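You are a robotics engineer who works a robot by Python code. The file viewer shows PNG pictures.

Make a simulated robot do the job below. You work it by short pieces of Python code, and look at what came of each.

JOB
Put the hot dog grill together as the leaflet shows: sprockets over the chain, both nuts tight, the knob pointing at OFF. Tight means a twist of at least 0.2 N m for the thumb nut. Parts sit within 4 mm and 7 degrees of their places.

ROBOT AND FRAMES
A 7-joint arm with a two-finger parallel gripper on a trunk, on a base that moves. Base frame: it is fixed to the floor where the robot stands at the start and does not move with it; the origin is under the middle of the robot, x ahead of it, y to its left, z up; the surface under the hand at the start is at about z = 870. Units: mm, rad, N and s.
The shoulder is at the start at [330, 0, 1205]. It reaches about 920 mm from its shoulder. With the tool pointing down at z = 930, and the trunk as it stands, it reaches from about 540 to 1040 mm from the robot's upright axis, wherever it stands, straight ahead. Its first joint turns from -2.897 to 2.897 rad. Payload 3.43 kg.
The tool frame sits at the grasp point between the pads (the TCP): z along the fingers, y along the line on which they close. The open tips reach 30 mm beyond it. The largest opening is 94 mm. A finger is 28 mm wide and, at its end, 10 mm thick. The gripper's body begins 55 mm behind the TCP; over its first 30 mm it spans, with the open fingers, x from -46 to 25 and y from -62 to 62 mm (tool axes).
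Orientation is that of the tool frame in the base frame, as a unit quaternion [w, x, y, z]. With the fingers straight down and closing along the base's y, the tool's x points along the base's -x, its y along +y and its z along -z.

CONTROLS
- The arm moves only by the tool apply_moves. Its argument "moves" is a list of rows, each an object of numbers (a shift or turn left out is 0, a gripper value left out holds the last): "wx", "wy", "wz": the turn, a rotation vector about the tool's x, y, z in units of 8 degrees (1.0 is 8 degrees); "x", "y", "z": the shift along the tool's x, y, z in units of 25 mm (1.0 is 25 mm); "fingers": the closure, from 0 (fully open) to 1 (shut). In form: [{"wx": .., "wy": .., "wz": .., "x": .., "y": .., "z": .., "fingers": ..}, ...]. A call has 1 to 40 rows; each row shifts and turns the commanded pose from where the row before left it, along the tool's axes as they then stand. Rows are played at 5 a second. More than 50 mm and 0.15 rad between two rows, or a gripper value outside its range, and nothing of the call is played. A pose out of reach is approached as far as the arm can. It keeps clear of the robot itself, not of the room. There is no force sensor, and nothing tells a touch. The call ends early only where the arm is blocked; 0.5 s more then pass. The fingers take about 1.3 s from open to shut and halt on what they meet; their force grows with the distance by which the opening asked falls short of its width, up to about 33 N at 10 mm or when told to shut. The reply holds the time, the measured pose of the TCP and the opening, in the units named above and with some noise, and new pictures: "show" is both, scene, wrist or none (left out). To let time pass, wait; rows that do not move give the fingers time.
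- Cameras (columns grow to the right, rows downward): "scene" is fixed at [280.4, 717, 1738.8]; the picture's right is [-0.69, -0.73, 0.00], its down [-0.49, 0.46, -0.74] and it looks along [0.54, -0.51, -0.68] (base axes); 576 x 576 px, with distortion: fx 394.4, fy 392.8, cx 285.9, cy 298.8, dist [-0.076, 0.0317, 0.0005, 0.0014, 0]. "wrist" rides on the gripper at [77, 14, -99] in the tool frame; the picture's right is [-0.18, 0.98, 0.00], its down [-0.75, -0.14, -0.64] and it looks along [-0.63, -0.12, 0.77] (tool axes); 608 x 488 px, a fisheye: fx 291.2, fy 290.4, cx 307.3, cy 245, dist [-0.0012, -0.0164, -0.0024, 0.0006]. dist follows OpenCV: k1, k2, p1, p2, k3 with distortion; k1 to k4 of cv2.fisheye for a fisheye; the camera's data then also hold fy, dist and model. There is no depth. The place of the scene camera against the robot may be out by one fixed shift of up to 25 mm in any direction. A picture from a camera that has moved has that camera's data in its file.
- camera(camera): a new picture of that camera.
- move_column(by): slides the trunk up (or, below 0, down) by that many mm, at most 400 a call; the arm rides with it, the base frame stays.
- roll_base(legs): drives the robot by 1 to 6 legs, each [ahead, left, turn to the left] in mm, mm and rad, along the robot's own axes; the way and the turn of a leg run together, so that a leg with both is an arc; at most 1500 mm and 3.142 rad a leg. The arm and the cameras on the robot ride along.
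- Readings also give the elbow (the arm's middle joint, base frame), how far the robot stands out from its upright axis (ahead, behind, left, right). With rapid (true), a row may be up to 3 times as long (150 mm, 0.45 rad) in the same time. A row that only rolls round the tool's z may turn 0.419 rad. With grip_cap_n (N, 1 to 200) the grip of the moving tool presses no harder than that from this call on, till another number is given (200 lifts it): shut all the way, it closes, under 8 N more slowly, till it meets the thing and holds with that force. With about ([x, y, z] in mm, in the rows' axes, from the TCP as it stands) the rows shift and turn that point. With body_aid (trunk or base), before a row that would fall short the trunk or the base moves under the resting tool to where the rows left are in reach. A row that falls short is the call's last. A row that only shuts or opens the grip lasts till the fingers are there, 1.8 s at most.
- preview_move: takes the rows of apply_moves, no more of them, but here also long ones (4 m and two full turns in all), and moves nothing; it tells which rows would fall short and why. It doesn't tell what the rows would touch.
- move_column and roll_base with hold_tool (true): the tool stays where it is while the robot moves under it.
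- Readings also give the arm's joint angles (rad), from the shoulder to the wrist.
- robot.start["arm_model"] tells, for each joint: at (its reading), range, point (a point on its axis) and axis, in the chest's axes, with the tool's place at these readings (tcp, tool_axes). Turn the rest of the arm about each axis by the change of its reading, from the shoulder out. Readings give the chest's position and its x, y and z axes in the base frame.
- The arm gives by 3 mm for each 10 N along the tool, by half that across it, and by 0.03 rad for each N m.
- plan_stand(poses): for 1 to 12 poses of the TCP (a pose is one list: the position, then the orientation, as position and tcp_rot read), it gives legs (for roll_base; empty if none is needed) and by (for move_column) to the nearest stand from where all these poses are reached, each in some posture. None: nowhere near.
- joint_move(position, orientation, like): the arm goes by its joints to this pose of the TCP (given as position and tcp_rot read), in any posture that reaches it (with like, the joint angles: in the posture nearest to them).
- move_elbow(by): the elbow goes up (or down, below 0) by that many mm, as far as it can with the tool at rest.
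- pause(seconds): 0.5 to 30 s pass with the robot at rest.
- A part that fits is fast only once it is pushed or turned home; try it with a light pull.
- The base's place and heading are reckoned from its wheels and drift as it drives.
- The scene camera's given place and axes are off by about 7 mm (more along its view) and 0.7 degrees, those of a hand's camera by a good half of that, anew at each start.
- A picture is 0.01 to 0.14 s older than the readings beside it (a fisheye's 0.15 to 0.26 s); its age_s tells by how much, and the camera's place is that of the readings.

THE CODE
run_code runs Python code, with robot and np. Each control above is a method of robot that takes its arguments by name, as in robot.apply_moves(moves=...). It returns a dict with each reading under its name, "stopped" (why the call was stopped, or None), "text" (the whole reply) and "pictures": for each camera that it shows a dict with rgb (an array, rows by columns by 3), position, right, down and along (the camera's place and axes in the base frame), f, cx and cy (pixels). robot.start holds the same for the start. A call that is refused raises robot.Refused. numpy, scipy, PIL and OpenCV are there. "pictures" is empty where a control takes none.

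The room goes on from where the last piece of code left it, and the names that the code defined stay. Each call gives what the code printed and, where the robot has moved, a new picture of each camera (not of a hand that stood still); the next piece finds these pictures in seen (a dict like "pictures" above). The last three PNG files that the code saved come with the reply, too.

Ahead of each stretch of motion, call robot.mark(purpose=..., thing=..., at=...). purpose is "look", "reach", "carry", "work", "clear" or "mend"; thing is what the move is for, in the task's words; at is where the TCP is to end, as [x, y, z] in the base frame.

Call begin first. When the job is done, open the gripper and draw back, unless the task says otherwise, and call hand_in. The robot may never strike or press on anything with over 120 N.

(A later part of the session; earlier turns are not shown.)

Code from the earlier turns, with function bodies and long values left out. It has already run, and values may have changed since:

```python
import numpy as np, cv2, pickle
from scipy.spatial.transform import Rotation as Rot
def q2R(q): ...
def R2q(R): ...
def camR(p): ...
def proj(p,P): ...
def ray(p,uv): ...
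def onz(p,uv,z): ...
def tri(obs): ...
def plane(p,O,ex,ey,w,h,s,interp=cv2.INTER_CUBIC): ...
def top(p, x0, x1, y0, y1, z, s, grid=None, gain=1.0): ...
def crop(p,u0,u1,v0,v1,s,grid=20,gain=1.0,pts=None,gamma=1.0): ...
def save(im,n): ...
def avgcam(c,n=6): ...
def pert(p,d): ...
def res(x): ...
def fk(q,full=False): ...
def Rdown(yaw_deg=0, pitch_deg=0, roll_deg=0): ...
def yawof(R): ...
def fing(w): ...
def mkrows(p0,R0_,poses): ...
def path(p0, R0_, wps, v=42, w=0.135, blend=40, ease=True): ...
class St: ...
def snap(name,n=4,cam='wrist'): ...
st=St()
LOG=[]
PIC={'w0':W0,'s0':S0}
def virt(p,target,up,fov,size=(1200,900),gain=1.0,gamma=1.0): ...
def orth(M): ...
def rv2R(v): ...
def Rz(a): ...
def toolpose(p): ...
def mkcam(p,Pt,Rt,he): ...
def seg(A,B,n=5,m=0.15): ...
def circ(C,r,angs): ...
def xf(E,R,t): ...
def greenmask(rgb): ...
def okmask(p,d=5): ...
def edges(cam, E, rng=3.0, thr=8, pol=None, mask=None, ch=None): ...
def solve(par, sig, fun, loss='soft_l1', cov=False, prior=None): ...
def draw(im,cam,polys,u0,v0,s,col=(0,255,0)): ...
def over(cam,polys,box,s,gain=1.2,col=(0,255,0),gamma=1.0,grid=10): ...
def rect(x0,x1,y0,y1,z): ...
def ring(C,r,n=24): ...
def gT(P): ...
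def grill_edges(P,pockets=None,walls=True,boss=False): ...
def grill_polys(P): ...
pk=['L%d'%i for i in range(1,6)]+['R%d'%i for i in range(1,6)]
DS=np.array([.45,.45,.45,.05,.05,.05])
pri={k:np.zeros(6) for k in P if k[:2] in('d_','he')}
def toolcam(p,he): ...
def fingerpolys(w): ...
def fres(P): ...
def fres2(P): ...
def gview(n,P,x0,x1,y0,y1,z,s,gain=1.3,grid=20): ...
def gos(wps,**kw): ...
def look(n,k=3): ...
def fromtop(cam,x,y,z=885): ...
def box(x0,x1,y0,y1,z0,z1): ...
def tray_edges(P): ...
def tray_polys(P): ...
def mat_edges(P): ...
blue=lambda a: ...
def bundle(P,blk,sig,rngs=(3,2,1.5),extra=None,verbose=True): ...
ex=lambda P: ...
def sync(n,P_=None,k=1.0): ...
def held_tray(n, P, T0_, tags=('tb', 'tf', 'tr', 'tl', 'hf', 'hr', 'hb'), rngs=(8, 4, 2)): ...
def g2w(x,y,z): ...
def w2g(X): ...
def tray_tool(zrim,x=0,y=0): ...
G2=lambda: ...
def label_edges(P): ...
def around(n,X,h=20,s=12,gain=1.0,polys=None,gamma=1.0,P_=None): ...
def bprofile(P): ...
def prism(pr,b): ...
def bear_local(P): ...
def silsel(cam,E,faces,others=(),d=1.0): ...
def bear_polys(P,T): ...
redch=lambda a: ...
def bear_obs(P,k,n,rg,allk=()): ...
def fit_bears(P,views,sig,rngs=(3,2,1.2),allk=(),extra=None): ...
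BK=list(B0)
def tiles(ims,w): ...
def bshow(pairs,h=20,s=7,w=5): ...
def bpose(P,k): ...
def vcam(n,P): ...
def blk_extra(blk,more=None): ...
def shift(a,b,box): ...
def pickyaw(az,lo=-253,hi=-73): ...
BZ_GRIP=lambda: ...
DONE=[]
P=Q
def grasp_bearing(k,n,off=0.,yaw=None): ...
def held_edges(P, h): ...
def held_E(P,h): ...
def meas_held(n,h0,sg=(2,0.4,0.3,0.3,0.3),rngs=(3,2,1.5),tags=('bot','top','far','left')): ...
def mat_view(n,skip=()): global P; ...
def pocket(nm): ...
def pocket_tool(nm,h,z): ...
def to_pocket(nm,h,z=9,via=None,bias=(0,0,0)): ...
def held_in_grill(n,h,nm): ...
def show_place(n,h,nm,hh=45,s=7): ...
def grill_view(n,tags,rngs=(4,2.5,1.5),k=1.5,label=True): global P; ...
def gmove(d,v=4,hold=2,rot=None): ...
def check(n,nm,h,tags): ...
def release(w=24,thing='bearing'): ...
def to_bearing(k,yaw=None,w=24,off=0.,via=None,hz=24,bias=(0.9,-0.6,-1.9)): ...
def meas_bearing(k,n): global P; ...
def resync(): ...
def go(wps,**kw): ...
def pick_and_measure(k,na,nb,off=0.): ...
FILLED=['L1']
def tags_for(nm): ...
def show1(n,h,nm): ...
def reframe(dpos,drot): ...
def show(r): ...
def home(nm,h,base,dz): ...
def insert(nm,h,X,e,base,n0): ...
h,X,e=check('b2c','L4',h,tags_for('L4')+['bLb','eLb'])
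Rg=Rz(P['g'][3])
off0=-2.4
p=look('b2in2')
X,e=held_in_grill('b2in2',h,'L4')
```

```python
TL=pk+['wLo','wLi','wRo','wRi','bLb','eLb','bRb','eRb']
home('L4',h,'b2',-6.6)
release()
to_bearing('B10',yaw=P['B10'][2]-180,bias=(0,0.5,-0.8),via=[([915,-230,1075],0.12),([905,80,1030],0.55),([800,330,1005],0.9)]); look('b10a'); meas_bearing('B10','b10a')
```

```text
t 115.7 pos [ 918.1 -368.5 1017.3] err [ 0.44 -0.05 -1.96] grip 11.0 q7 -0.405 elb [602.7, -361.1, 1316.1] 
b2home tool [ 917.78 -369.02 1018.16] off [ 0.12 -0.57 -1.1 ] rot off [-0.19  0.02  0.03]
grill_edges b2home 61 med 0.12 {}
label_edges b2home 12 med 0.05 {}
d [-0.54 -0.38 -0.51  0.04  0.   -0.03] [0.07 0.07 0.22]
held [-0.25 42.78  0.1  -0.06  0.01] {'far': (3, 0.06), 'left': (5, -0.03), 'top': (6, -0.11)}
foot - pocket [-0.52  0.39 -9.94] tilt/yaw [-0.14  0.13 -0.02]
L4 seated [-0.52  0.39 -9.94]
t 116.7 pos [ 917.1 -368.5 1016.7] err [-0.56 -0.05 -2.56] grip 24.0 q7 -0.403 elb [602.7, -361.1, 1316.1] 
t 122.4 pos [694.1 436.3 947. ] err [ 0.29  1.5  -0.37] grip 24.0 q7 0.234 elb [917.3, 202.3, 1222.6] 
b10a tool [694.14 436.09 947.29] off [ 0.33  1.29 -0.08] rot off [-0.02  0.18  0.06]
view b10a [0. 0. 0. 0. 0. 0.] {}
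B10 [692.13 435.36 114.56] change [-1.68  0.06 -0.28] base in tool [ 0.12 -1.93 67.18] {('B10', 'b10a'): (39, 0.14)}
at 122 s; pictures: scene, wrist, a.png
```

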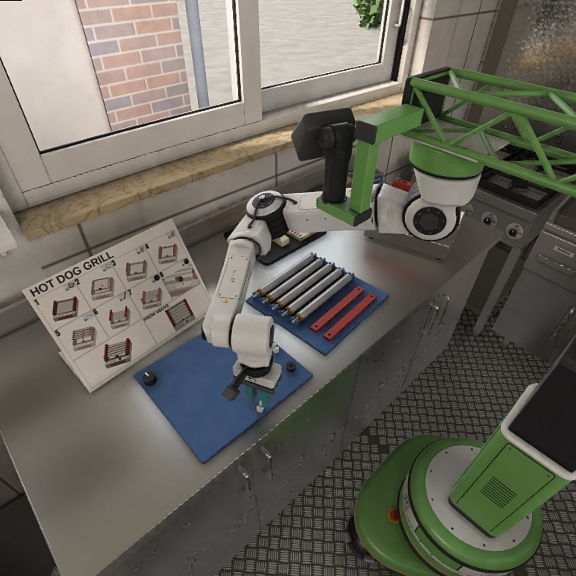

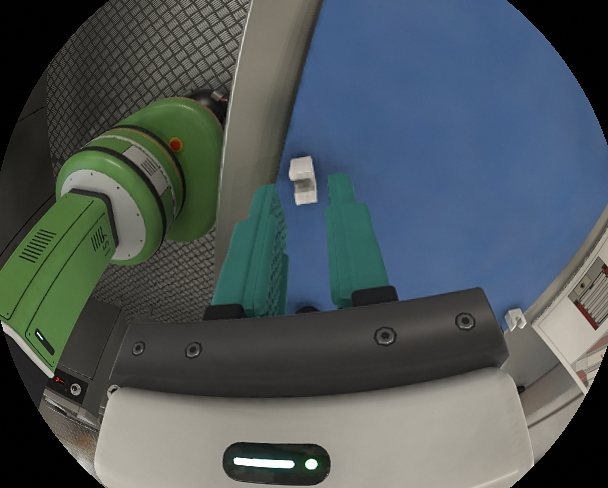

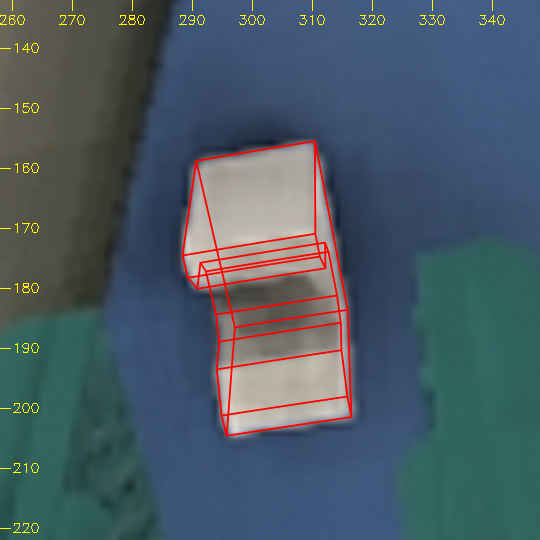

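```python
def insert(nm,h,X,e,base,n0):
    tg=tags_for(nm); Rg=Rz(P['g'][3]); i=0
    while np.abs(X[:2]).max()>1.0 or X[2]>7 or abs(e[2])>0.7:
        if i>=2: raise RuntimeError('not aligned')
        gmove([-0.82*X[0],-0.85*X[1],min(2.8-X[2],-0.3) if X[2]>2 else 0],v=5,rot=[0,0,-0.6*e[2]] if abs(e[2])>0.35 else None)
        n0=base+'m%d'%i; h,X,e=check(n0,nm,h,tg); i+=1
    c=-0.7*X[:2]; off0=vcam(n0,P)['tool'][0][2]-st.p[2]
    gos([(st.p+Rg@[c[0],c[1],-X[2]+0.8],st.R,None),(st.p+Rg@[c[0],c[1],-X[2]-4.0],st.R,None)],v=2.7,ease=False,hold=1)
    for j in range(4):
        n=base+'in%d'%j; p=look(n); grill_view(n,tg); X,e=held_in_grill(n,h,nm)
        lag=p['tp'][0][2]-st.p[2]-off0; print('held back by',round(lag,2))
        h2=meas_held(n,h,(1,1,0.2,0.1,0.2),tags=('top','far','left'))
        if abs(h2[0]-h[0])>0.8 or h2[1]<h[1]-1.3: show1(n,h,nm); raise RuntimeError('slipped')
        if lag<1.6 or X[2]<-2.6: break
        if j==3: show1(n,h,nm); raise RuntimeError('did not enter')
        d=-X[:2]; d=d*(1+0.3/max(np.linalg.norm(d),0.2))
        robot.mark(purpose='work',thing='bearing: slide off the pocket edge into the pocket',at=(st.p+[0,0,-6]).round().tolist())
        gos([(st.p+Rg@[0.6*d[0],0.6*d[1],1.7],st.R,None),(st.p+Rg@[d[0],d[1],1.5],st.R,None),(st.p+Rg@[0.9*d[0],0.9*d[1],0],st.R,None)],v=2.0,ease=False,hold=1)
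    home(nm,h,base,-6.6)
h=pick_and_measure('B10','b10a','b10b')
to_pocket('L5',h,z=6,bias=(0.2,-0.9,-1.6),via=[([800,330,1010],0.1),([910,80,1040],0.45),([945,-210,1088],0.88)])
h,X,e=check('b10c','L5',h,tags_for('L5'))
insert('L5',h,X,e,'b10','b10c')
```

```text
move [ -2.01  -0.73 -24.72] dyaw -0.34
t 123.7 pos [692.1 433.4 921.8] err [ 0.29 -0.67 -0.84] grip 24.0 q7 0.241 elb [912.7, 199.8, 1208.0] 
t 124.4 pos [692.2 433.5 921.4] err [ 0.39 -0.57 -1.24] grip 11.1 q7 0.239 elb [912.7, 199.8, 1208.0] 
b10b tool [692.05 434.16 921.78] off [ 0.24  0.09 -0.86] rot off [ 0.    0.16 -0.1 ]
view b10b [0. 0. 0. 0. 0. 0.] {}
held [ 0.21 41.86 -0.04 -0.05 -0.03] {'bot': (6, 0.22), 'far': (4, 0.17), 'left': (5, -0.1), 'top': (6, -0.34)}
t 130.4 pos [ 955.3 -356.6 1031.9] err [-0.13  0.77 -2.38] grip 11.0 q7 -0.372 elb [635.2, -358.4, 1314.8] 
b10c tool [ 955.26 -356.9  1031.53] off [-0.17  0.47 -2.75] rot off [-0.11  0.09 -0.1 ]
held [ 0.18 41.91  0.01 -0.07 -0.01] {'bot': (6, 0.15), 'far': (4, -0.25), 'left': (5, -0.05), 'top': (6, -0.12)}
grill_edges b10c 70 med 0.11 {'wLi': -0.5}
label_edges b10c 5 med 0.11 {}
d [-0.33 -0.66  0.66 -0.02 -0.    0.04] [0.13 0.09 0.31]
foot - pocket [-0.58  0.77  5.47] tilt/yaw [-0.09  0.19 -0.05]
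t 131.4 pos [ 956.7 -357.9 1021.8] err [ 0.73 -0.13 -3.02] grip 11.0 q7 -0.375 elb [635.5, -359.6, 1308.2] 
b10in0 tool [ 956.11 -358.31 1022.57] off [ 0.14 -0.54 -2.24] rot off [-0.08  0.13 -0.06]
grill_edges b10in0 62 med 0.10 {}
label_edges b10in0 5 med 0.02 {}
d [-0.65 -0.22  1.49 -0.05 -0.    0.03] [0.14 0.08 0.3 ]
foot - pocket [-0.38 -0.31 -2.67] tilt/yaw [-0.08  0.23 -0.02]
held back by -0.16
held [ 0.25 41.69  0.04 -0.08 -0.  ] {'far': (3, 0.11), 'left': (5, -0.03), 'top': (6, 0.0)}
t 132.3 pos [ 954.5 -358.5 1015.4] err [-1.47 -0.73 -2.82] grip 11.0 q7 -0.374 elb [635.5, -357.0, 1306.4] 
b10home tool [ 955.01 -358.08 1015.9 ] off [-0.96 -0.31 -2.31] rot off [-0.15  0.05 -0.08]
grill_edges b10home 57 med 0.11 {'eLb': 0.5, 'wRo': -0.4}
label_edges b10home 6 med 0.10 {}
d [ 0.   -0.31  0.28 -0.01 -0.01  0.02] [0.14 0.08 0.3 ]
held [ 0.29 42.28  0.09 -0.11 -0.03] {'far': (3, 0.71), 'left': (4, 0.05), 'top': (6, -0.46)}
foot - pocket [ -0.61  -0.17 -10.93] tilt/yaw [-0.14  0.2  -0.04]
L5 seated [ -0.61  -0.17 -10.93]
at 132 s; pictures: scene, wrist, a.png
```

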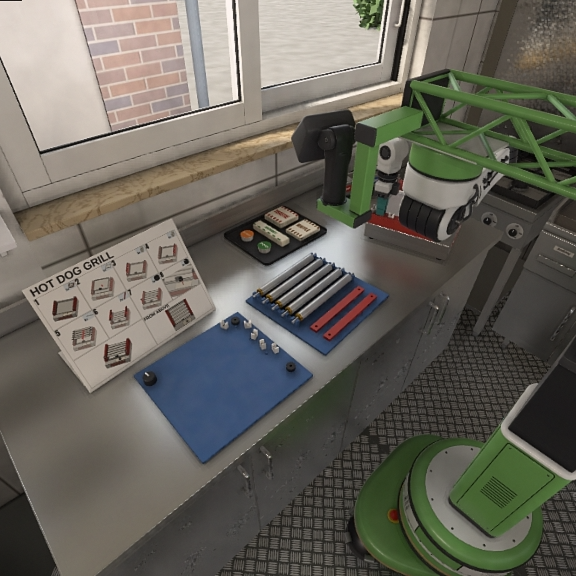

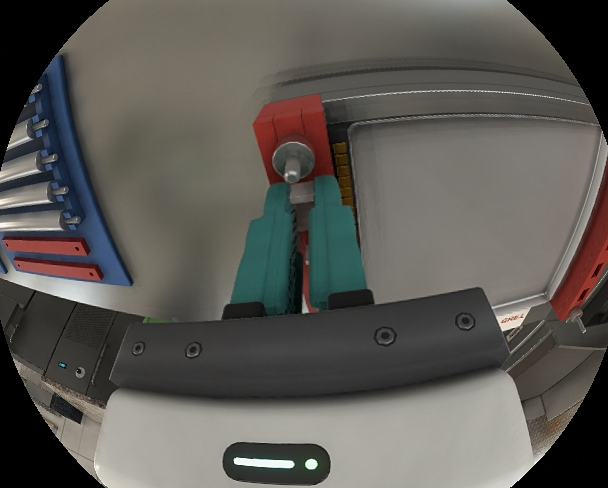

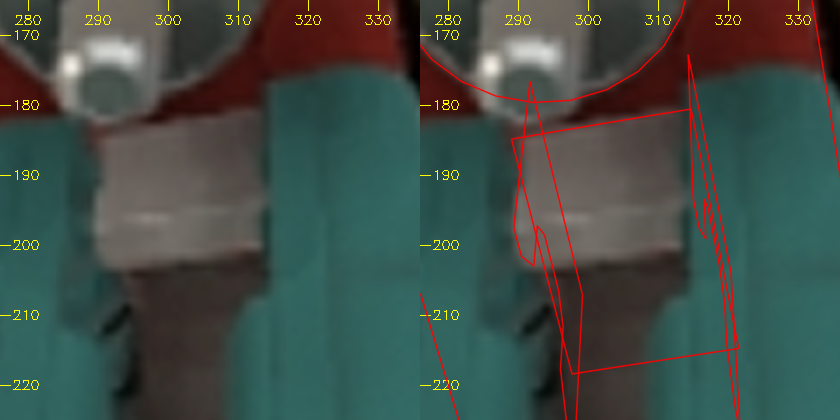

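```python
P.update(dict(N2=np.array([961.8,304.3]),N1=np.array([727.,297.]),nz=896.,nr=12.5,nh=3.))
save(tiles([around(n,list(P[k])+[890],28,8,1.0,[ring(np.r_[P[k],P['nz']],P['nr']),ring(np.r_[P[k],P['nz']],P['nh']),ring(np.r_[P[k],P['bz']],P['nr'])] if ov else None,gamma=0.55) for ov in(0,1) for k,n in(('N2','b2a'),('N2','w4'),('N1','b9a'))],3),'b.png')
release()
to_bearing('B4',bias=(0,0.8,-0.8),w=22,via=[([945,-210,1075],0.12),([935,60,1030],0.7)]); look('b4a'); meas_bearing('B4','b4a')
```

```text
t 133.1 pos [ 955.8 -357.8 1015.3] err [-0.17 -0.03 -2.92] grip 24.0 q7 -0.374 elb [636.3, -357.7, 1310.0] 
t 137.9 pos [929.9 283.9 943.7] err [ 2.99 -1.53 -3.67] grip 22.2 q7 0.569 elb [968.9, -32.9, 1234.8] 
b4a tool [929.97 283.87 942.89] off [ 3.06 -1.56 -4.48] rot off [ 0.1  -0.2  -0.01]
view b4a [-1.18  0.01  0.68 -0.02  0.03  0.05] {('B3', 'b4a'): (33, 0.14), ('B5', 'b4a'): (28, 0.23), ('B6', 'b4a'): (37, 0.23), ('B7', 'b4a'): (31, 0.21)}
B4 [926.91 286.09  59.92] change [-0.   -0.14  0.09] base in tool [ 0.8  -2.85 63.45] {('B4', 'b4a'): (31, 0.17)}
at 138 s; pictures: scene, wrist, b.png, a.png
```

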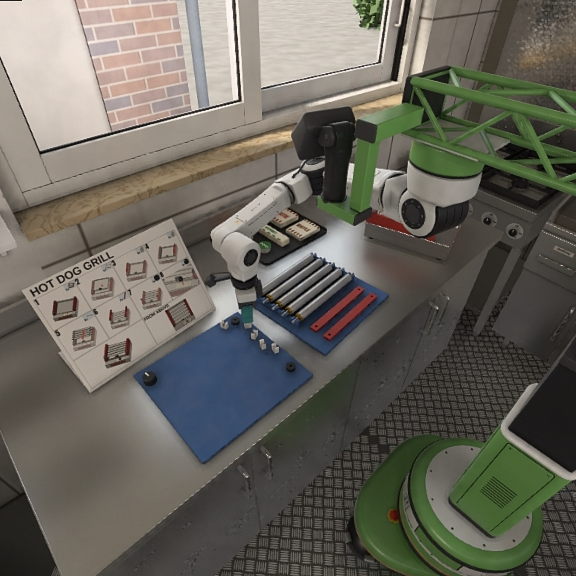

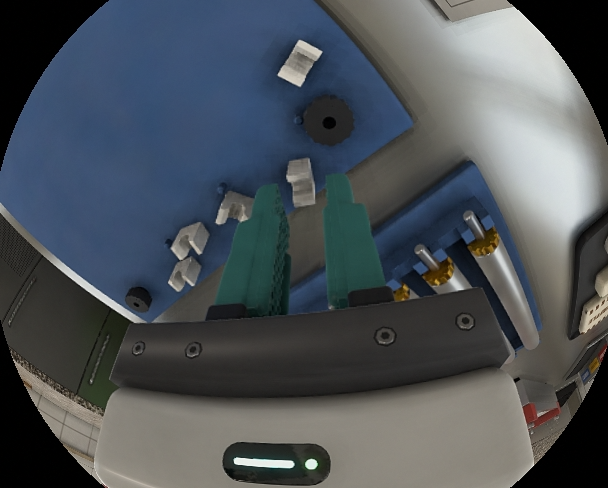

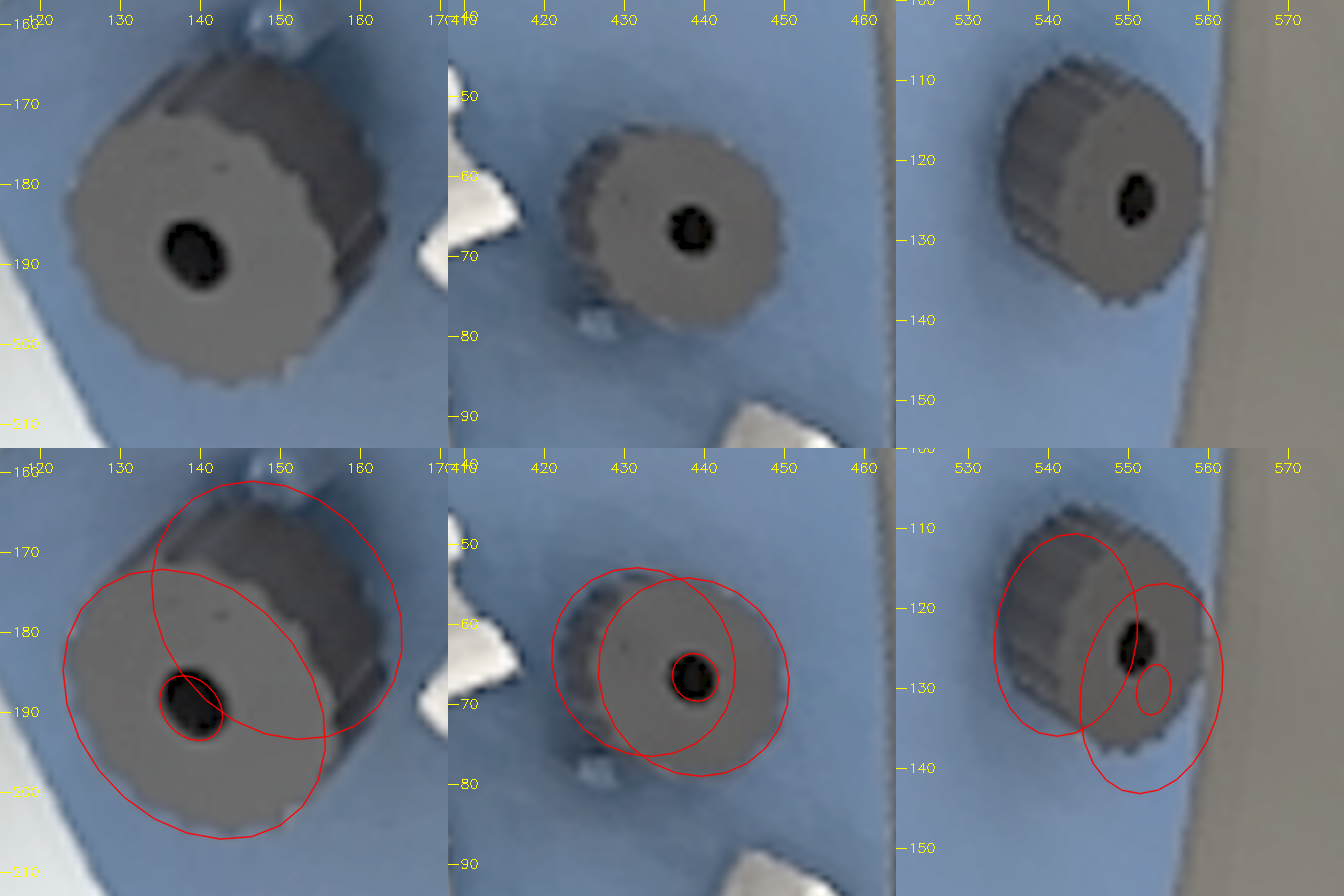

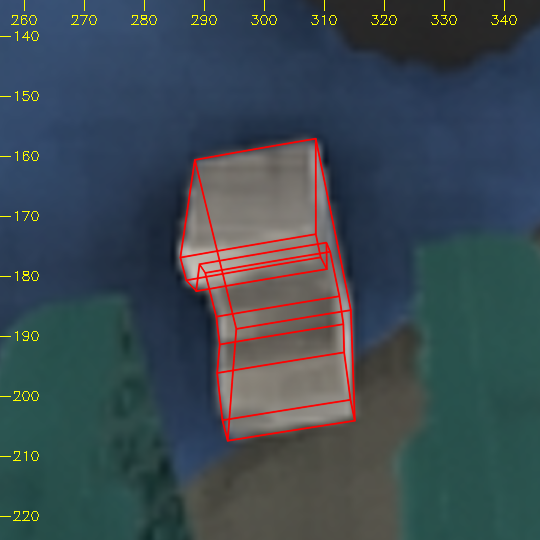

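```python
h=pick_and_measure('B4','b4a','b4b')
robot.mark(purpose='carry',thing='bearing',at=pocket_tool('R1',h,-10)[0].round().tolist())
reframe(vcam('b4b',P)['tool'][0]-st.p,[0,0,0])
gos([(st.p+[0,0,18],st.R,None,18),(st.p+[0,0,55],st.R,None),([925,130,1040],Rdown(-135),None)])
r=robot.roll_base(legs=[[0,-200,0]]); print(r['text']); st.r=r; st.stand=2; P['so2']=np.zeros(3); pri['so2']=np.zeros(3)
p=snap('tmp',1); Pt,Rt=toolpose(p); print(Pt,Pt-st.p,np.degrees(Rot.from_matrix(Rt@st.R.T).as_rotvec()))
ca=np.array(r['chest axes']); dth=np.degrees(np.arctan2(ca[0,1],ca[0,0]))-np.degrees(np.arctan2(*np.array(LOG[-1][2]['chest axes'])[0,[1,0]])); print(dth)
st.p=Pt; st.R=Rz(dth)@st.R
tgt,R=pocket_tool('R1',h,30)
gos([([905,-330,1090],Rdown(-155),None),(tgt+[5,30,25],R,None),(tgt,R,None,16)],hold=2)
look('b4c'); c=vcam('b4c',P); save(over(c,grill_polys(P)+G2()[:1],(20,460,0,330),3.2,1.1),'a.png')
```

```text
move [ -1.88   2.21 -21.  ] dyaw 0.05
t 138.9 pos [925.7 288.2 923.6] err [ 0.67  0.56 -2.76] grip 22.2 q7 0.571 elb [968.1, -24.4, 1220.9] 
t 139.8 pos [926.8 287.6 923.7] err [ 1.77 -0.04 -2.66] grip 11.2 q7 0.569 elb [967.1, -26.7, 1223.6] 
b4b tool [926.8  287.56 923.89] off [ 1.77 -0.08 -2.47] rot off [ 0.06 -0.1  -0.02]
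view b4b [-0.18 -0.13 -0.43 -0.02 -0.03  0.02] {('B3', 'b4b'): (42, 0.15), ('B5', 'b4b'): (33, 0.3), ('B6', 'b4b'): (35, 0.25), ('B7', 'b4b'): (29, 0.26)}
held [-1.28 43.9  -0.02 -0.04  0.01] {'bot': (6, 0.35), 'far': (3, -0.43), 'left': (5, -0.28), 'top': (6, -0.13)}
t 141.9 pos [ 926.1  131.7 1040.4] err [1.1 1.7 0.4] grip 11.2 q7 0.679 elb [916.1, -197.0, 1302.8] 
clock: 143.8
position: [925.0, -69.8, 1039.9]
tcp_rot: [-0.002, 0.924, 0.383, 0.001]
grip_width: 11.2
joint angles: [0.688, 1.581, -1.756, 2.14, -1.663, 1.407, 0.679]
elbow: [919.3, -393.2, 1302.8]
trunk travel left (down, up): [-499.0, 111.0]
robot x, y, heading: [276.0, -192.3, 0.003]
stands out: [755.0, 450.0, 329.0, 327.0]
chest position: [607.4, -188.4, 1304.1]
chest axes: [[1.0, 0.0058, -0.0002], [-0.0058, 1.0, 0.0], [0.0002, 0.0, 1.0]]
[ 926.04  -69.05 1039.87] [   1.04 -199.05   -0.13] [ 0.17 -0.04 -0.01]
0.22917950314560848
t 147.9 pos [ 885.5 -678.3 1057.2] err [-3.27  1.65 -1.52] grip 11.2 q7 -0.745 elb [581.7, -561.6, 1316.2] 
b4c tool [ 885.81 -678.87 1057.58] off [-2.96  1.08 -1.14] rot off [ 0.11  0.27 -0.22]
at 148 s; pictures: scene, wrist, a.png
```

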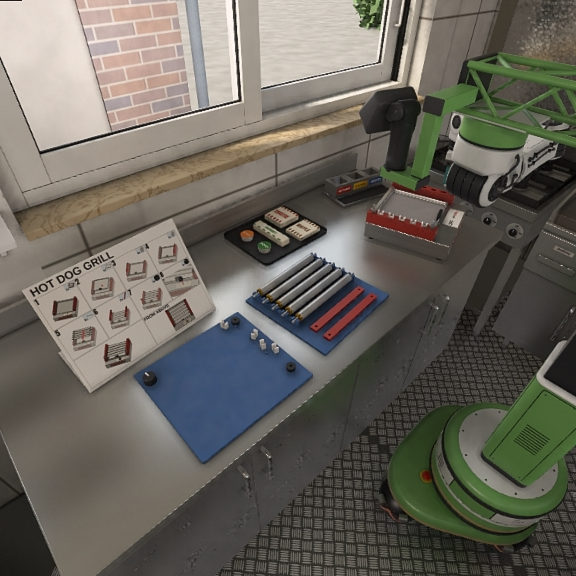

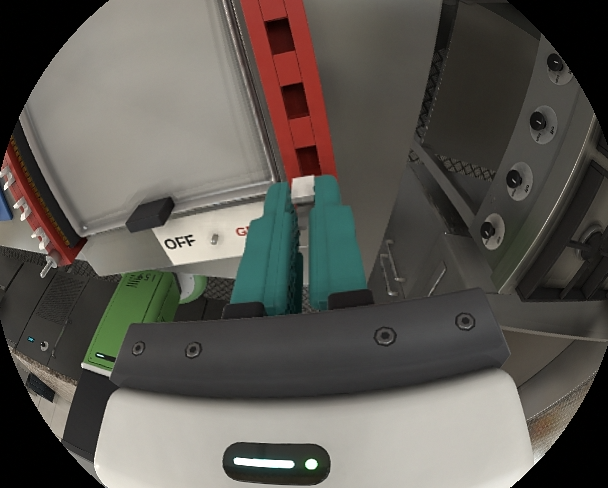

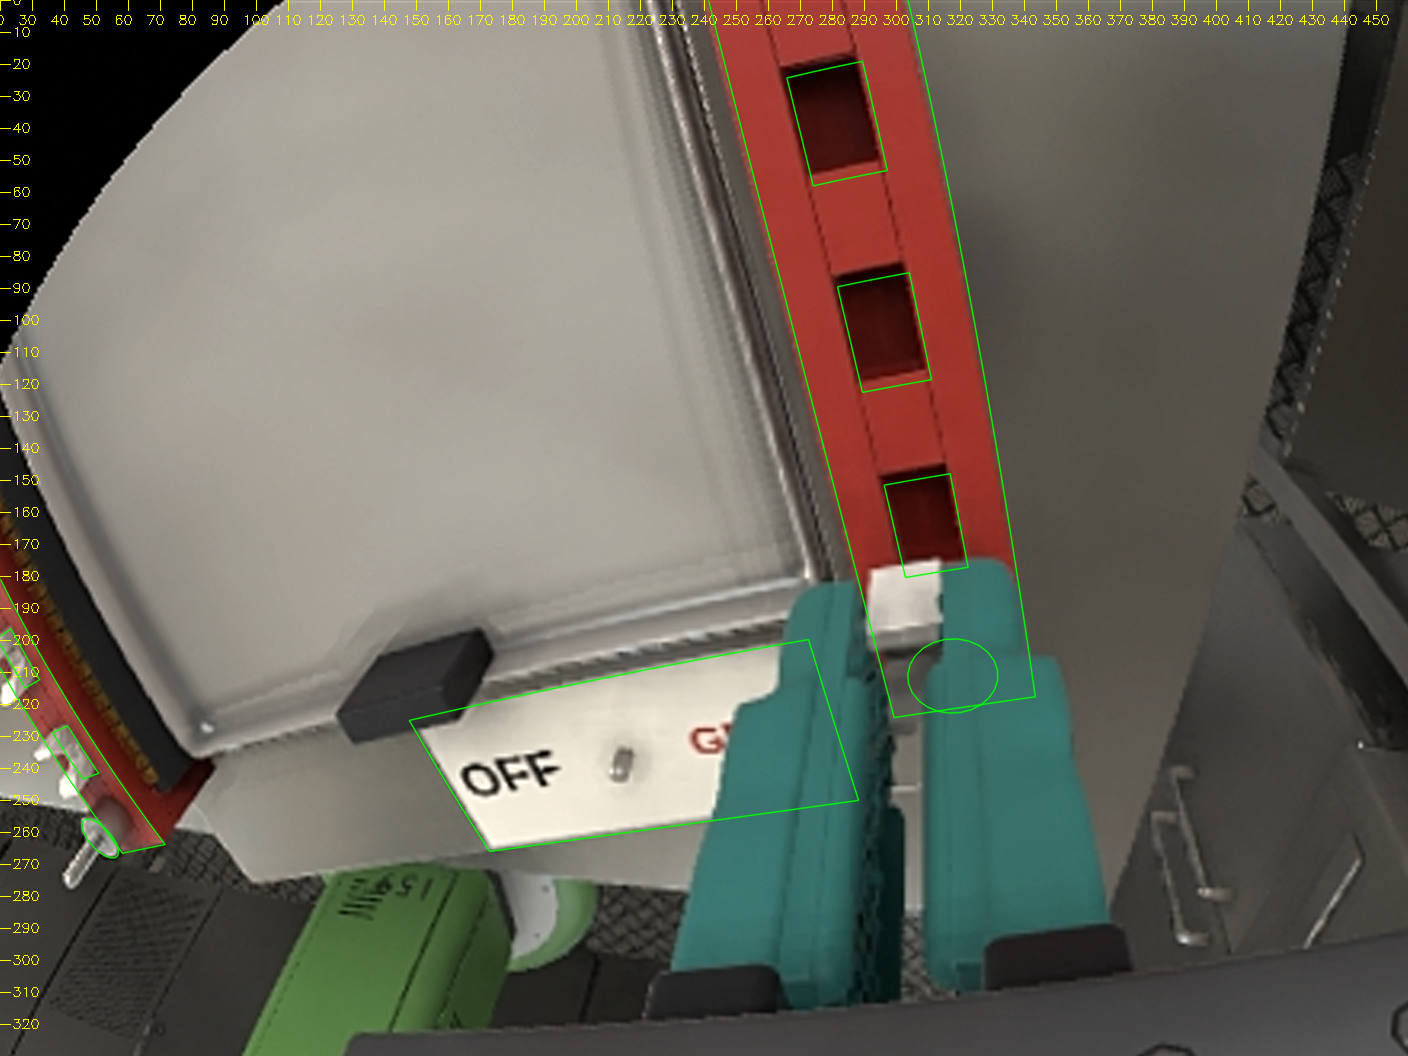

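```python
TL=pk+['wLo','wLi','wRo','wRi','bLb','eLb','bRb','eRb']
P,sd=bundle(P,[(grill_edges,{'b4c':(['R1','R2','R3','wRo','wRi','wLi','bLf'],0.5,None)}),(label_edges,{'b4c':(['ll','lf'],0.7,None)})],{'so2':np.array([4,4,.4]),'d_b4c':DS},(5,3,2,1.5)); print(P['so2'],P['d_b4c'],sd)
SO={2:P['so2'].copy()}
def socorr(Pt,Rt,so):
    c=np.array([900,0,0.]); return Rz(so[2])@(Pt-c)+c+[so[0],so[1],0],Rz(so[2])@Rt
def look(n,k=3):
    p=snap(n,k); p['tp']=toolpose(p); p['mask']=okmask(p); P['d_'+n]=np.zeros(6); pri['d_'+n]=np.zeros(6)
    Pt,Rt=vcam(n,P)['tool']; p['off']=Pt-st.p
    print(n,'tool',Pt,'off',p['off'],'rot off',np.degrees(Rot.from_matrix(Rt@st.R.T).as_rotvec()))
    return p
def resync():
    p=snap('tmp',1); st.p,st.R=socorr(*toolpose(p),P.get('so%d'%st.stand,np.zeros(3)))
def show(r):
    print('t',r['clock'],'pos',r['position'],'grip',r['grip_width'],'q7',r['joint angles'][6],'elb',r['elbow'],r['stopped'] or '')
Pt,Rt=vcam('b4c',P)['tool']; print(Pt-st.p,np.degrees(Rot.from_matrix(Rt@st.R.T).as_rotvec()))
reframe(Pt-st.p,[0,0,P['so2'][2]-0.2])
h=meas_held('b4c',h,(1,0.15,0.2,0.1,0.2)); X,e=held_in_grill('b4c',h,'R1')
tgt,R=pocket_tool('R1',h,4.5)
gos([(tgt+[0,0,10],R,None),(tgt,R,None,6)],v=14,hold=2,ease=False)
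h,X,e=check('b4d','R1',h,tags_for('R1'))
def insert(nm,h,X,e,base,n0):
    tg=tags_for(nm); Rg=Rz(P['g'][3]); i=0
    while np.abs(X[:2]).max()>1.0 or X[2]>7 or abs(e[2])>0.7:
        if i>=2: raise RuntimeError('not aligned')
        gmove([-0.82*X[0],-0.85*X[1],min(2.8-X[2],-0.3) if X[2]>2 else 0],v=5,rot=[0,0,-0.6*e[2]] if abs(e[2])>0.35 else None)
        n0=base+'m%d'%i; h,X,e=check(n0,nm,h,tg); i+=1
    c=-0.7*X[:2]; off0=vcam(n0,P)['tool'][0][2]-st.p[2]
    gos([(st.p+Rg@[c[0],c[1],-X[2]+0.8],st.R,None),(st.p+Rg@[c[0],c[1],-X[2]-4.0],st.R,None)],v=2.7,ease=False,hold=1)
    for j in range(4):
        n=base+'in%d'%j; p=look(n); grill_view(n,tg); X,e=held_in_grill(n,h,nm)
        lag=p['off'][2]-off0; print('held back by',round(lag,2))
        h2=meas_held(n,h,(1,1,0.2,0.1,0.2),tags=('top','far','left'))
        if abs(h2[0]-h[0])>0.8 or h2[1]<h[1]-1.3: show1(n,h,nm); raise RuntimeError('slipped')
        if lag<1.6 or X[2]<-2.6: break
        if j==3: show1(n,h,nm); raise RuntimeError('did not enter')
        d=-X[:2]; d=d*(1+0.3/max(np.linalg.norm(d),0.2))
        robot.mark(purpose='work',thing='bearing: slide off the pocket edge into the pocket',at=(st.p+[0,0,-6]).round().tolist())
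        gos([(st.p+Rg@[0.6*d[0],0.6*d[1],1.7],st.R,None),(st.p+Rg@[d[0],d[1],1.5],st.R,None),(st.p+Rg@[0.9*d[0],0.9*d[1],0],st.R,None)],v=2.0,ease=False,hold=1)
    home(nm,h,base,-6.8)
insert('R1',h,X,e,'b4','b4d')
```

```text
grill_edges b4c 80 med 0.16 {}
label_edges b4c 20 med 0.08 {}
[ 1.4  -1.12 -0.28] [ 0.02 -0.01  0.01  0.03  0.   -0.01] {'so2': array([0.86, 0.45, 0.06]), 'd_b4c': array([0.45, 0.45, 0.2 , 0.04, 0.05, 0.05])}
[-4.87  0.02 -1.13] [ 0.14  0.27 -0.51]
held [-1.23 43.95 -0.05 -0.08  0.03] {'bot': (6, 0.36), 'far': (3, -0.38), 'left': (5, -0.01), 'top': (6, -0.22)}
foot - pocket [-4.77  1.65 28.82] tilt/yaw [ 0.21  0.3  -0.54]
t 149.0 pos [890.9, -679.1, 1032.6] grip 11.2 q7 -0.754 elb [589.5, -560.8, 1298.6] 
b4d tool [ 889.27 -679.91 1033.37] off [0.54 0.09 0.1 ] rot off [ 0.02  0.24 -0.09]
held [-1.35 43.93 -0.07 -0.13  0.03] {'bot': (6, 0.15), 'far': (3, 0.9), 'left': (5, -0.0), 'top': (6, -0.37)}
grill_edges b4d 49 med 0.16 {}
label_edges b4d 18 med 0.16 {}
d [-0.52  0.1  -0.1   0.06  0.04  0.06] [0.1  0.09 0.26]
foot - pocket [-0.22  0.32  4.53] tilt/yaw [ 0.15  0.37 -0.06]
t 150.1 pos [890.2, -679.2, 1023.5] grip 11.2 q7 -0.759 elb [592.8, -559.8, 1293.7] 
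b4in0 tool [ 889.04 -680.46 1023.92] off [ 0.09 -0.3  -0.82] rot off [ 0.08  0.29 -0.07]
grill_edges b4in0 47 med 0.15 {}
label_edges b4in0 18 med 0.14 {}
d [-0.12  0.4   1.6   0.07  0.03  0.02] [0.1  0.08 0.24]
foot - pocket [-0.16  0.1  -3.22] tilt/yaw [ 0.25  0.39 -0.07]
held back by -0.82
held [-1.1  43.76 -0.03 -0.14  0.04] {'far': (4, 0.12), 'left': (5, 0.05), 'top': (6, -0.12)}
t 151.0 pos [891.9, -680.6, 1019.2] grip 11.2 q7 -0.761 elb [590.7, -562.1, 1290.3] 
b4home tool [ 889.38 -681.52 1019.43] off [ 0.44 -1.35  1.49] rot off [ 0.08  0.36 -0.13]
grill_edges b4home 46 med 0.18 {'wLo': 0.8}
label_edges b4home 18 med 0.17 {'lf': 0.4}
d [-0.21  1.14 -0.4   0.03  0.04  0.07] [0.09 0.08 0.23]
held [-1.36 44.1  -0.02 -0.13  0.04] {'far': (4, 0.02), 'left': (4, 0.01), 'top': (6, -0.01)}
foot - pocket [-0.09 -0.35 -9.88] tilt/yaw [ 0.23  0.48 -0.1 ]
R1 seated [-0.09 -0.35 -9.88]
at 151 s; pictures: scene, wrist, a.png
```

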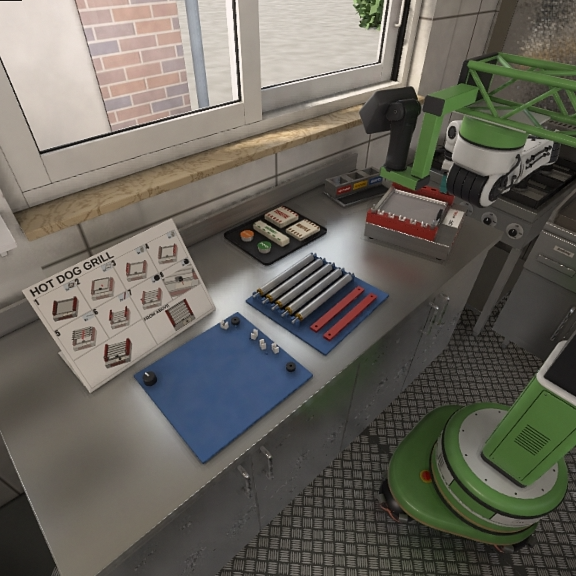

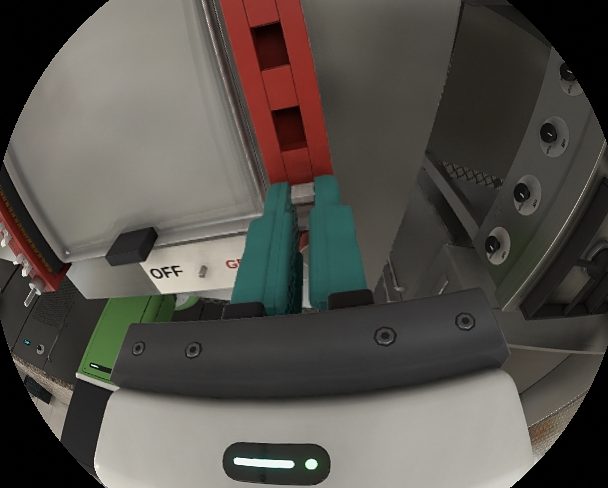

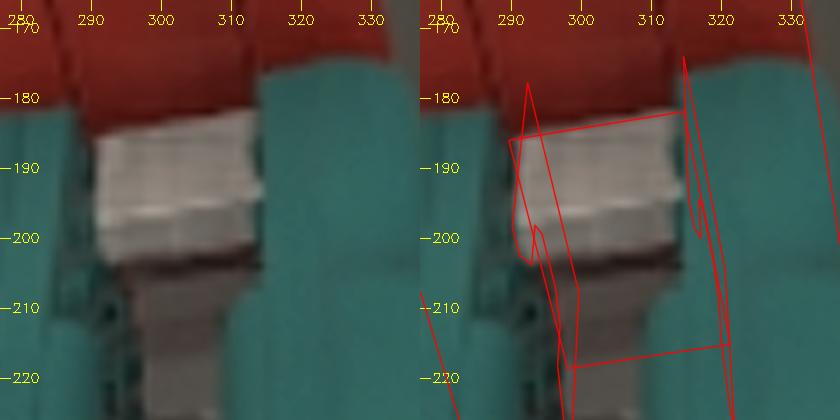

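```python
def nut_edges(P):
    E=[];tag=[]
    for k in('N1','N2'):
        e=circ(np.r_[P[k],P['nz']],P['nh'],np.arange(0,360,30)); E.append(e); tag+=[k+'h']*len(e)
        e=circ(np.r_[P[k],P['nz']],P['nr'],np.arange(0,360,10)); E.append(e); tag+=[k+'r']*len(e)
    return np.vstack(E),np.array(tag)
P['N1']=onz(vcam('b9a',P),(551,124.7),896)[:2]
P,sd=bundle(P,[(nut_edges,{'b2a':(['N2h','N2r'],0.5,None),'b2b':(['N2h','N2r'],0.5,None),'b4a':(['N2h','N2r','N1h'],0.5,None),'b4b':(['N2h','N2r','N1h'],0.5,None),'w4':(['N2h','N1h'],0.6,None),'b9a':(['N1h'],0.6,None)})],{'N1':np.inf,'N2':np.inf,'nz':np.inf,'nr':np.inf,'nh':np.inf},(2.5,1.5,1.2))
print({k:np.round(P[k],2) for k in sd})
def clearance(k,off,w,dv=0):
    b=P[k]; u=np.array([np.cos(np.radians(b[2])),np.sin(np.radians(b[2]))]); v=np.array([-u[1],u[0]]); c=b[:2]+off*u+dv*v; out={}
    obs={'N2':ring(np.r_[P['N2'],0],P['nr']+0.4,72)[:,:2]}
    for j in BK:
        if j!=k and j not in DONE: r=rect(-10,10,-6,6,0); obs[j]=xf(np.vstack([np.linspace(r[i],r[i+1],20) for i in range(4)]),*bpose(P,j))[:,:2]
    for j,X in obs.items():
        a=np.abs((X-c)@u)-14; bb=np.abs((X-c)@v)-(w/2+10.5); out[j]=round(float(np.hypot(a.clip(0),bb.clip(0)).min()),1)
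    return {j:d for j,d in out.items() if d<15}
print('B3',clearance('B3',6.5,18),'B5',clearance('B5',0,22),'B6',clearance('B6',-3,20),clearance('B6',0,20))
release()
to_bearing('B3',yaw=P['B3'][2],w=18,off=6.5,bias=(1,0,-1),via=[([900,-400,1080],0.15),([935,-30,1035],0.62)]); look('b3a'); meas_bearing('B3','b3a')
```

```text
nut_edges b2a 48 med 0.24 {}
nut_edges b2b 47 med 0.25 {}
nut_edges b4a 49 med 0.26 {}
nut_edges b4b 37 med 0.28 {}
nut_edges w4 24 med 0.18 {}
nut_edges b9a 12 med 0.11 {}
{'N1': array([731.51, 300.38]), 'N2': array([961.56, 304.72]), 'nz': np.float64(895.61), 'nr': np.float64(12.57), 'nh': np.float64(3.24)}
B3 {'N2': 1.7} B5 {'B6': 8.5} B6 {'B7': 5.0} {'B7': 2.0}
t 151.8 pos [892.4, -679.7, 1017.6] grip 23.9 q7 -0.761 elb [590.1, -562.9, 1292.2] 
t 158.9 pos [972.7, 339.8, 949.4] grip 18.2 q7 -2.21 elb [900.8, 26.2, 1231.0] 
b3a tool [975.91 338.77 949.09] off [-0.28 -0.79  1.52] rot off [ 0.24 -0.12 -0.01]
view b3a [0. 0. 0. 0. 0. 0.] {}
B3 [972.58 336.31  18.32] change [ 1.54 -1.15 -0.51] base in tool [ 4.18 -1.49 68.95] {('B3', 'b3a'): (41, 0.12)}
at 159 s; pictures: scene, wrist, a.png
```

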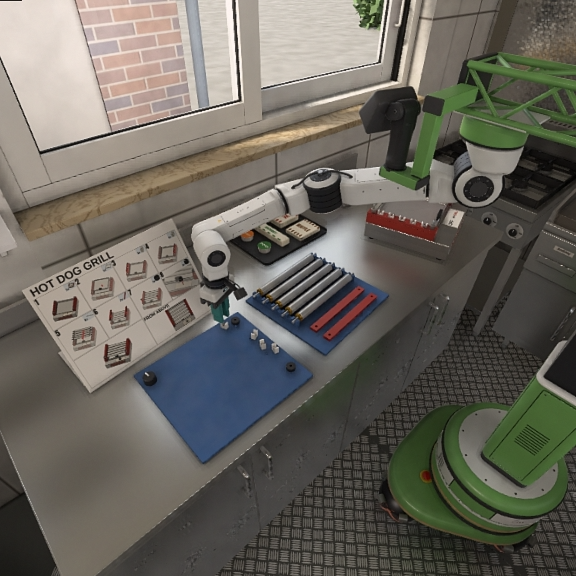

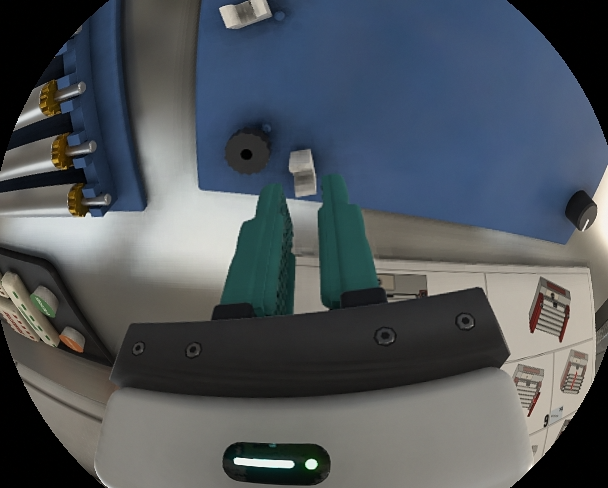

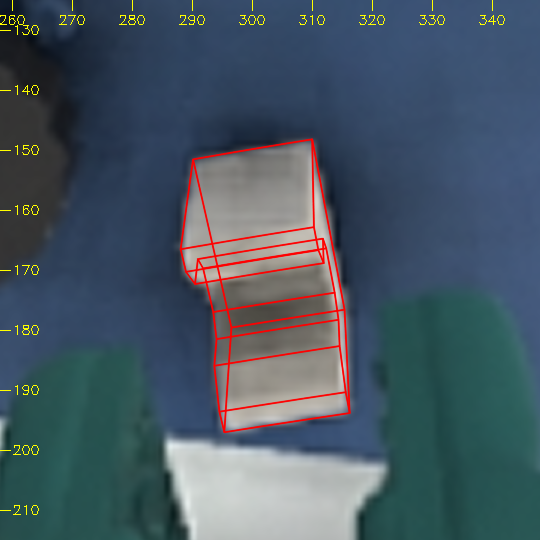

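```python
def mat_view(n,skip=(),nuts=('N1h','N2h','N2r','N1r')):
    global P
    c=vcam(n,P); ks=[]
    for k in BK:
        if k in DONE or k in skip: continue
        u,v=proj(c,list(P[k][:2])+[890])
        if 10<u<598 and 5<v<340 and PIC[n]['mask'][int(v),int(u)]: ks.append(k)
    me=blk_extra([(mat_edges,{n:(['ml','mb','mf','mr'],1.2,blue)}),(nut_edges,{n:(list(nuts),0.7,None)})])
    P,sd,info=fit_bears(P,{k:[n] for k in ks},{'d_'+n:DS*1.3},(3,2,1.5),[k for k in BK if k not in DONE],me)
    print('view',n,P['d_'+n],info)
P['B3']=np.array([971.04,337.46,18.83])
me=blk_extra([(mat_edges,{'b3a':(['ml','mb','mf','mr'],1.2,blue)}),(nut_edges,{'b3a':(['N2h','N2r'],0.7,None)}),(grill_edges,{n:(['R2','R3','wRo','wRi'],0.5,None) for n in('b4c','b4d','b4home')})])
P,sd,info=fit_bears(P,{'B3':['b3a'],'B5':['b3a']},{'so2':np.array([4,4,.4]),**{'d_'+n:DS for n in('b3a','b4c','b4d','b4home')}},(4,3,2,1.5),[k for k in BK if k not in DONE],me)
print(P['so2'],P['d_b3a'],P['d_b4d'],info); meas_bearing('B3','b3a')
Pt,Rt=vcam('b3a',P)['tool']; print('off',Pt-st.p,clearance('B3',6.8,18))
h=pick_and_measure('B3','b3a','b3b',off=6.8)
to_pocket('R2',h,z=6,bias=(0,0,-0.5),via=[([940,0,1045],0.4),([925,-330,1090],0.85)])
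h,X,e=check('b3c','R2',h,tags_for('R2'))
insert('R2',h,X,e,'b3','b3c')
```

```text
[ 0.13 -0.52 -0.19] [ 0.12  0.44  0.3  -0.02 -0.    0.02] [-0.33 -0.43 -0.33 -0.01  0.01  0.  ] {('B3', 'b3a'): (41, 0.14), ('B5', 'b3a'): (18, 0.16)}
view b3a [ 0.12  0.44  0.27 -0.03 -0.    0.01] {('B5', 'b3a'): (18, 0.16)}
B3 [971.04 337.45  18.47] change [ 0.   -0.01 -0.36] base in tool [ 4.04 -1.51 69.23] {('B3', 'b3a'): (41, 0.11)}
off [-1.96  0.37  1.79] {'N2': 1.9}
move [  3.26  -0.33 -26.79] dyaw -0.44
t 160.1 pos [975.8, 339.9, 922.8] grip 18.2 q7 -2.248 elb [891.9, 30.9, 1215.8] 
t 160.8 pos [977.5, 341.1, 923.3] grip 11.2 q7 -2.248 elb [894.4, 33.6, 1218.0] 
b3b tool [978.09 340.34 923.75] off [-1.37  1.12  2.98] rot off [ 0.25 -0.06 -0.12]
view b3b [ 0.37  0.45 -0.57 -0.04  0.01  0.05] {}
held [ 8.   43.17  0.02  0.01 -0.03] {'bot': (6, -0.1), 'far': (4, 0.26), 'left': (5, -0.1), 'top': (6, 0.01)}
t 168.1 pos [920.7, -670.2, 1032.0] grip 11.1 q7 -0.724 elb [614.5, -562.4, 1296.6] 
b3c tool [ 918.26 -670.73 1032.41] off [ 0.16  0.17 -2.08] rot off [ 0.16  0.12 -0.01]
held [ 8.13 43.17 -0.02  0.01 -0.02] {'bot': (6, -0.01), 'far': (4, -0.05), 'left': (5, -0.12), 'top': (6, 0.09)}
grill_edges b3c 52 med 0.14 {}
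label_edges b3c 15 med 0.12 {}
d [0.28 0.24 0.4  0.05 0.03 0.01] [0.09 0.09 0.25]
foot - pocket [0.61 0.49 4.8 ] tilt/yaw [0.24 0.08 0.02]
t 169.2 pos [920.1, -670.5, 1027.6] grip 11.1 q7 -0.73 elb [613.0, -561.6, 1292.4] 
b3in0 tool [ 917.88 -671.33 1026.87] off [0.09 0.02 1.18] rot off [0.28 0.17 0.03]
grill_edges b3in0 52 med 0.15 {'wLo': 0.4}
label_edges b3in0 15 med 0.10 {}
d [ 0.52  0.48 -0.18  0.03  0.01  0.01] [0.09 0.09 0.25]
foot - pocket [ 0.37  0.26 -1.31] tilt/yaw [0.35 0.07 0.07]
held back by 2.87
held [ 7.91 43.43 -0.08  0.02 -0.03] {'far': (4, -0.11), 'left': (5, -0.09), 'top': (6, 0.06)}
t 169.9 pos [919.8, -671.4, 1024.4] grip 11.1 q7 -0.731 elb [613.7, -562.6, 1290.2] 
b3in1 tool [ 917.64 -671.85 1023.88] off [ 0.27  0.05 -1.81] rot off [0.27 0.12 0.03]
grill_edges b3in1 51 med 0.16 {'wLo': 0.7}
label_edges b3in1 15 med 0.06 {'lf': 0.5}
d [0.51 0.43 0.67 0.04 0.03 0.02] [0.09 0.09 0.24]
foot - pocket [ 0.   -0.21 -3.45] tilt/yaw [0.34 0.03 0.07]
held back by -0.13
held [ 7.91 43.44 -0.08  0.02 -0.03] {'far': (4, -0.12), 'left': (5, -0.05), 'top': (6, 0.07)}
t 170.8 pos [919.6, -671.5, 1018.5] grip 11.1 q7 -0.73 elb [614.0, -561.8, 1288.9] 
b3home tool [ 917.39 -672.21 1018.83] off [ 0.01 -0.31 -0.05] rot off [ 0.19  0.12 -0.03]
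grill_edges b3home 46 med 0.20 {'wLo': 1.2}
label_edges b3home 13 med 0.13 {}
d [ 0.39  0.72 -0.52  0.04  0.01  0.01] [0.09 0.09 0.25]
held [ 8.28 43.38  0.03 -0.03 -0.02] {'far': (4, 0.47), 'left': (4, 0.05), 'top': (6, -0.74)}
foot - pocket [-0.23 -0.29 -9.9 ] tilt/yaw [ 0.25  0.08 -0.01]
R2 seated [-0.23 -0.29 -9.9 ]
at 171 s; pictures: scene, wrist, a.png
```

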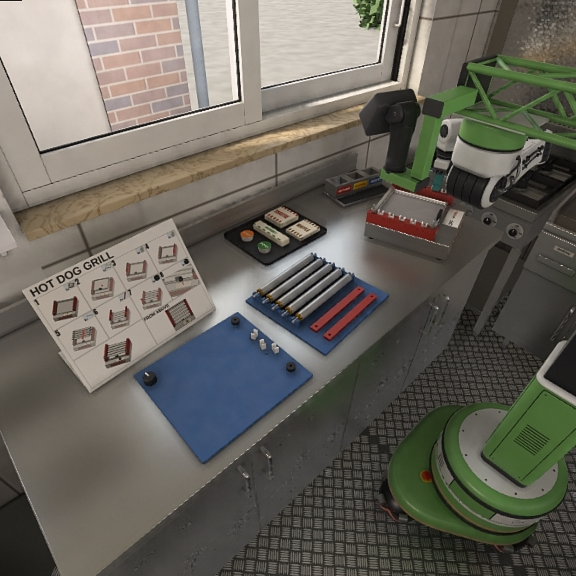

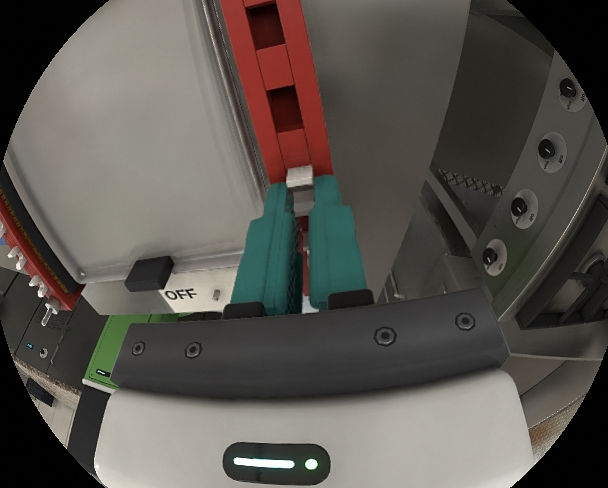

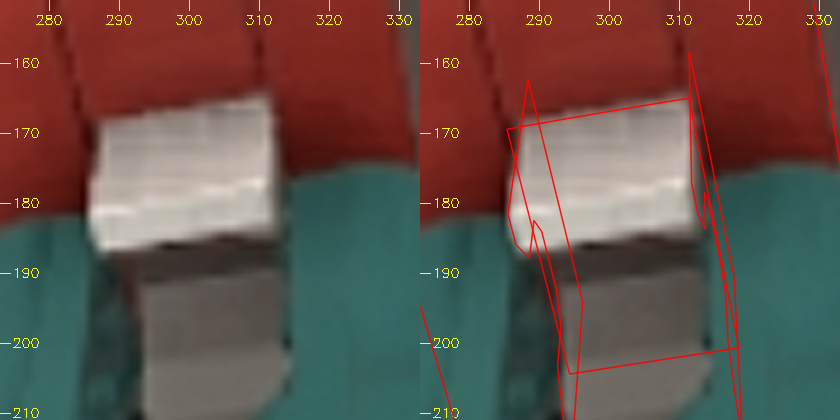

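```python
import io,contextlib
def quiet(f,*a,keep=('t ','held back','foot','seated','B','STOP','PREVIEW','move'),**k):
    s=io.StringIO()
    try:
        with contextlib.redirect_stdout(s): r=f(*a,**k)
    except Exception:
        print(s.getvalue()[-2500:]); raise
    print('\n'.join(l for l in s.getvalue().split('\n') if l.startswith(keep) or 'seated' in l or ' tool [' in l and 'in0' not in l and 'home' not in l))
    return r
def cycle(k,nm,yaw,w,off,base,bias_pick=(-1,0.5,1.5),bias_put=(0.3,0.4,-1.7),xv=925):
    release()
    to_bearing(k,yaw=yaw,w=w,off=off,bias=bias_pick,via=[([xv,-390,1080],0.15),([915,-20,1035],0.7)]); look(base+'a')
    b0=P[k].copy(); meas_bearing(k,base+'a'); assert np.abs(P[k]-b0).max()<2.0,'bearing moved'
    h=pick_and_measure(k,base+'a',base+'b',off=off)
    to_pocket(nm,h,z=5.5,bias=bias_put,via=[([915,0,1045],0.4),([xv+25,-320,1090],0.85)])
    h,X,e=check(base+'c',nm,h,tags_for(nm))
    insert(nm,h,X,e,base,base+'c'); return h
h=quiet(cycle,'B5','R3',P['B5'][2]-180,22,0,'b5')
```

```text
t 171.6 pos [919.8, -671.6, 1018.1] grip 23.8 q7 -0.731 elb [616.4, -561.2, 1286.7] 
t 177.9 pos [882.5, 299.0, 946.5] grip 22.1 q7 -0.37 elb [929.7, -19.1, 1226.6] 
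b5a tool [883.82 298.53 946.51] off [-0.25  1.29  1.44] rot off [ 0.03  0.09 -0.06]
B5 [882.93 297.62 115.08] change [-0.14 -0.12  0.59] base in tool [-0.28 -0.96 66.32] {('B5', 'b5a'): (40, 0.12)}
move [ -0.85  -0.62 -23.87] dyaw 0.64
t 179.0 pos [881.8, 298.7, 923.3] grip 22.1 q7 -0.393 elb [925.9, -17.7, 1215.8] 
t 180.0 pos [881.9, 299.1, 923.4] grip 11.3 q7 -0.394 elb [924.1, -15.5, 1213.7] 
b5b tool [882.84 299.25 923.39] off [-0.38  2.64  2.2 ] rot off [0.07 0.11 0.07]
t 186.3 pos [965.6, -655.6, 1032.1] grip 11.3 q7 -0.684 elb [653.1, -560.6, 1284.4] 
b5c tool [ 963.48 -656.42 1032.72] off [-1.07  0.51 -2.23] rot off [-0.05  0.03 -0.02]
foot - pocket [-1.56  0.29  5.1 ] tilt/yaw [0.02 0.17 0.03]
t 187.0 pos [967.5, -655.7, 1031.3] grip 11.3 q7 -0.686 elb [657.2, -559.2, 1284.1] 
b5m0 tool [ 965.37 -656.52 1030.85] off [-0.48  0.27 -1.8 ] rot off [-0.09  0.09  0.02]
foot - pocket [ 0.37 -0.1   2.95] tilt/yaw [-0.01  0.29  0.04]
t 188.1 pos [966.8, -655.2, 1024.7] grip 11.3 q7 -0.684 elb [654.7, -558.8, 1281.0] 
foot - pocket [ 0.12 -0.24 -1.57] tilt/yaw [-0.02  0.28 -0.02]
held back by 0.84
t 189.1 pos [967.7, -657.4, 1017.4] grip 11.3 q7 -0.695 elb [656.1, -558.5, 1275.9] 
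foot - pocket [ 0.   -0.18 -9.64] tilt/yaw [ 0.21  0.05 -0.  ]
R3 seated [ 0.   -0.18 -9.64]
at 189 s; pictures: scene, wrist, a.png
```

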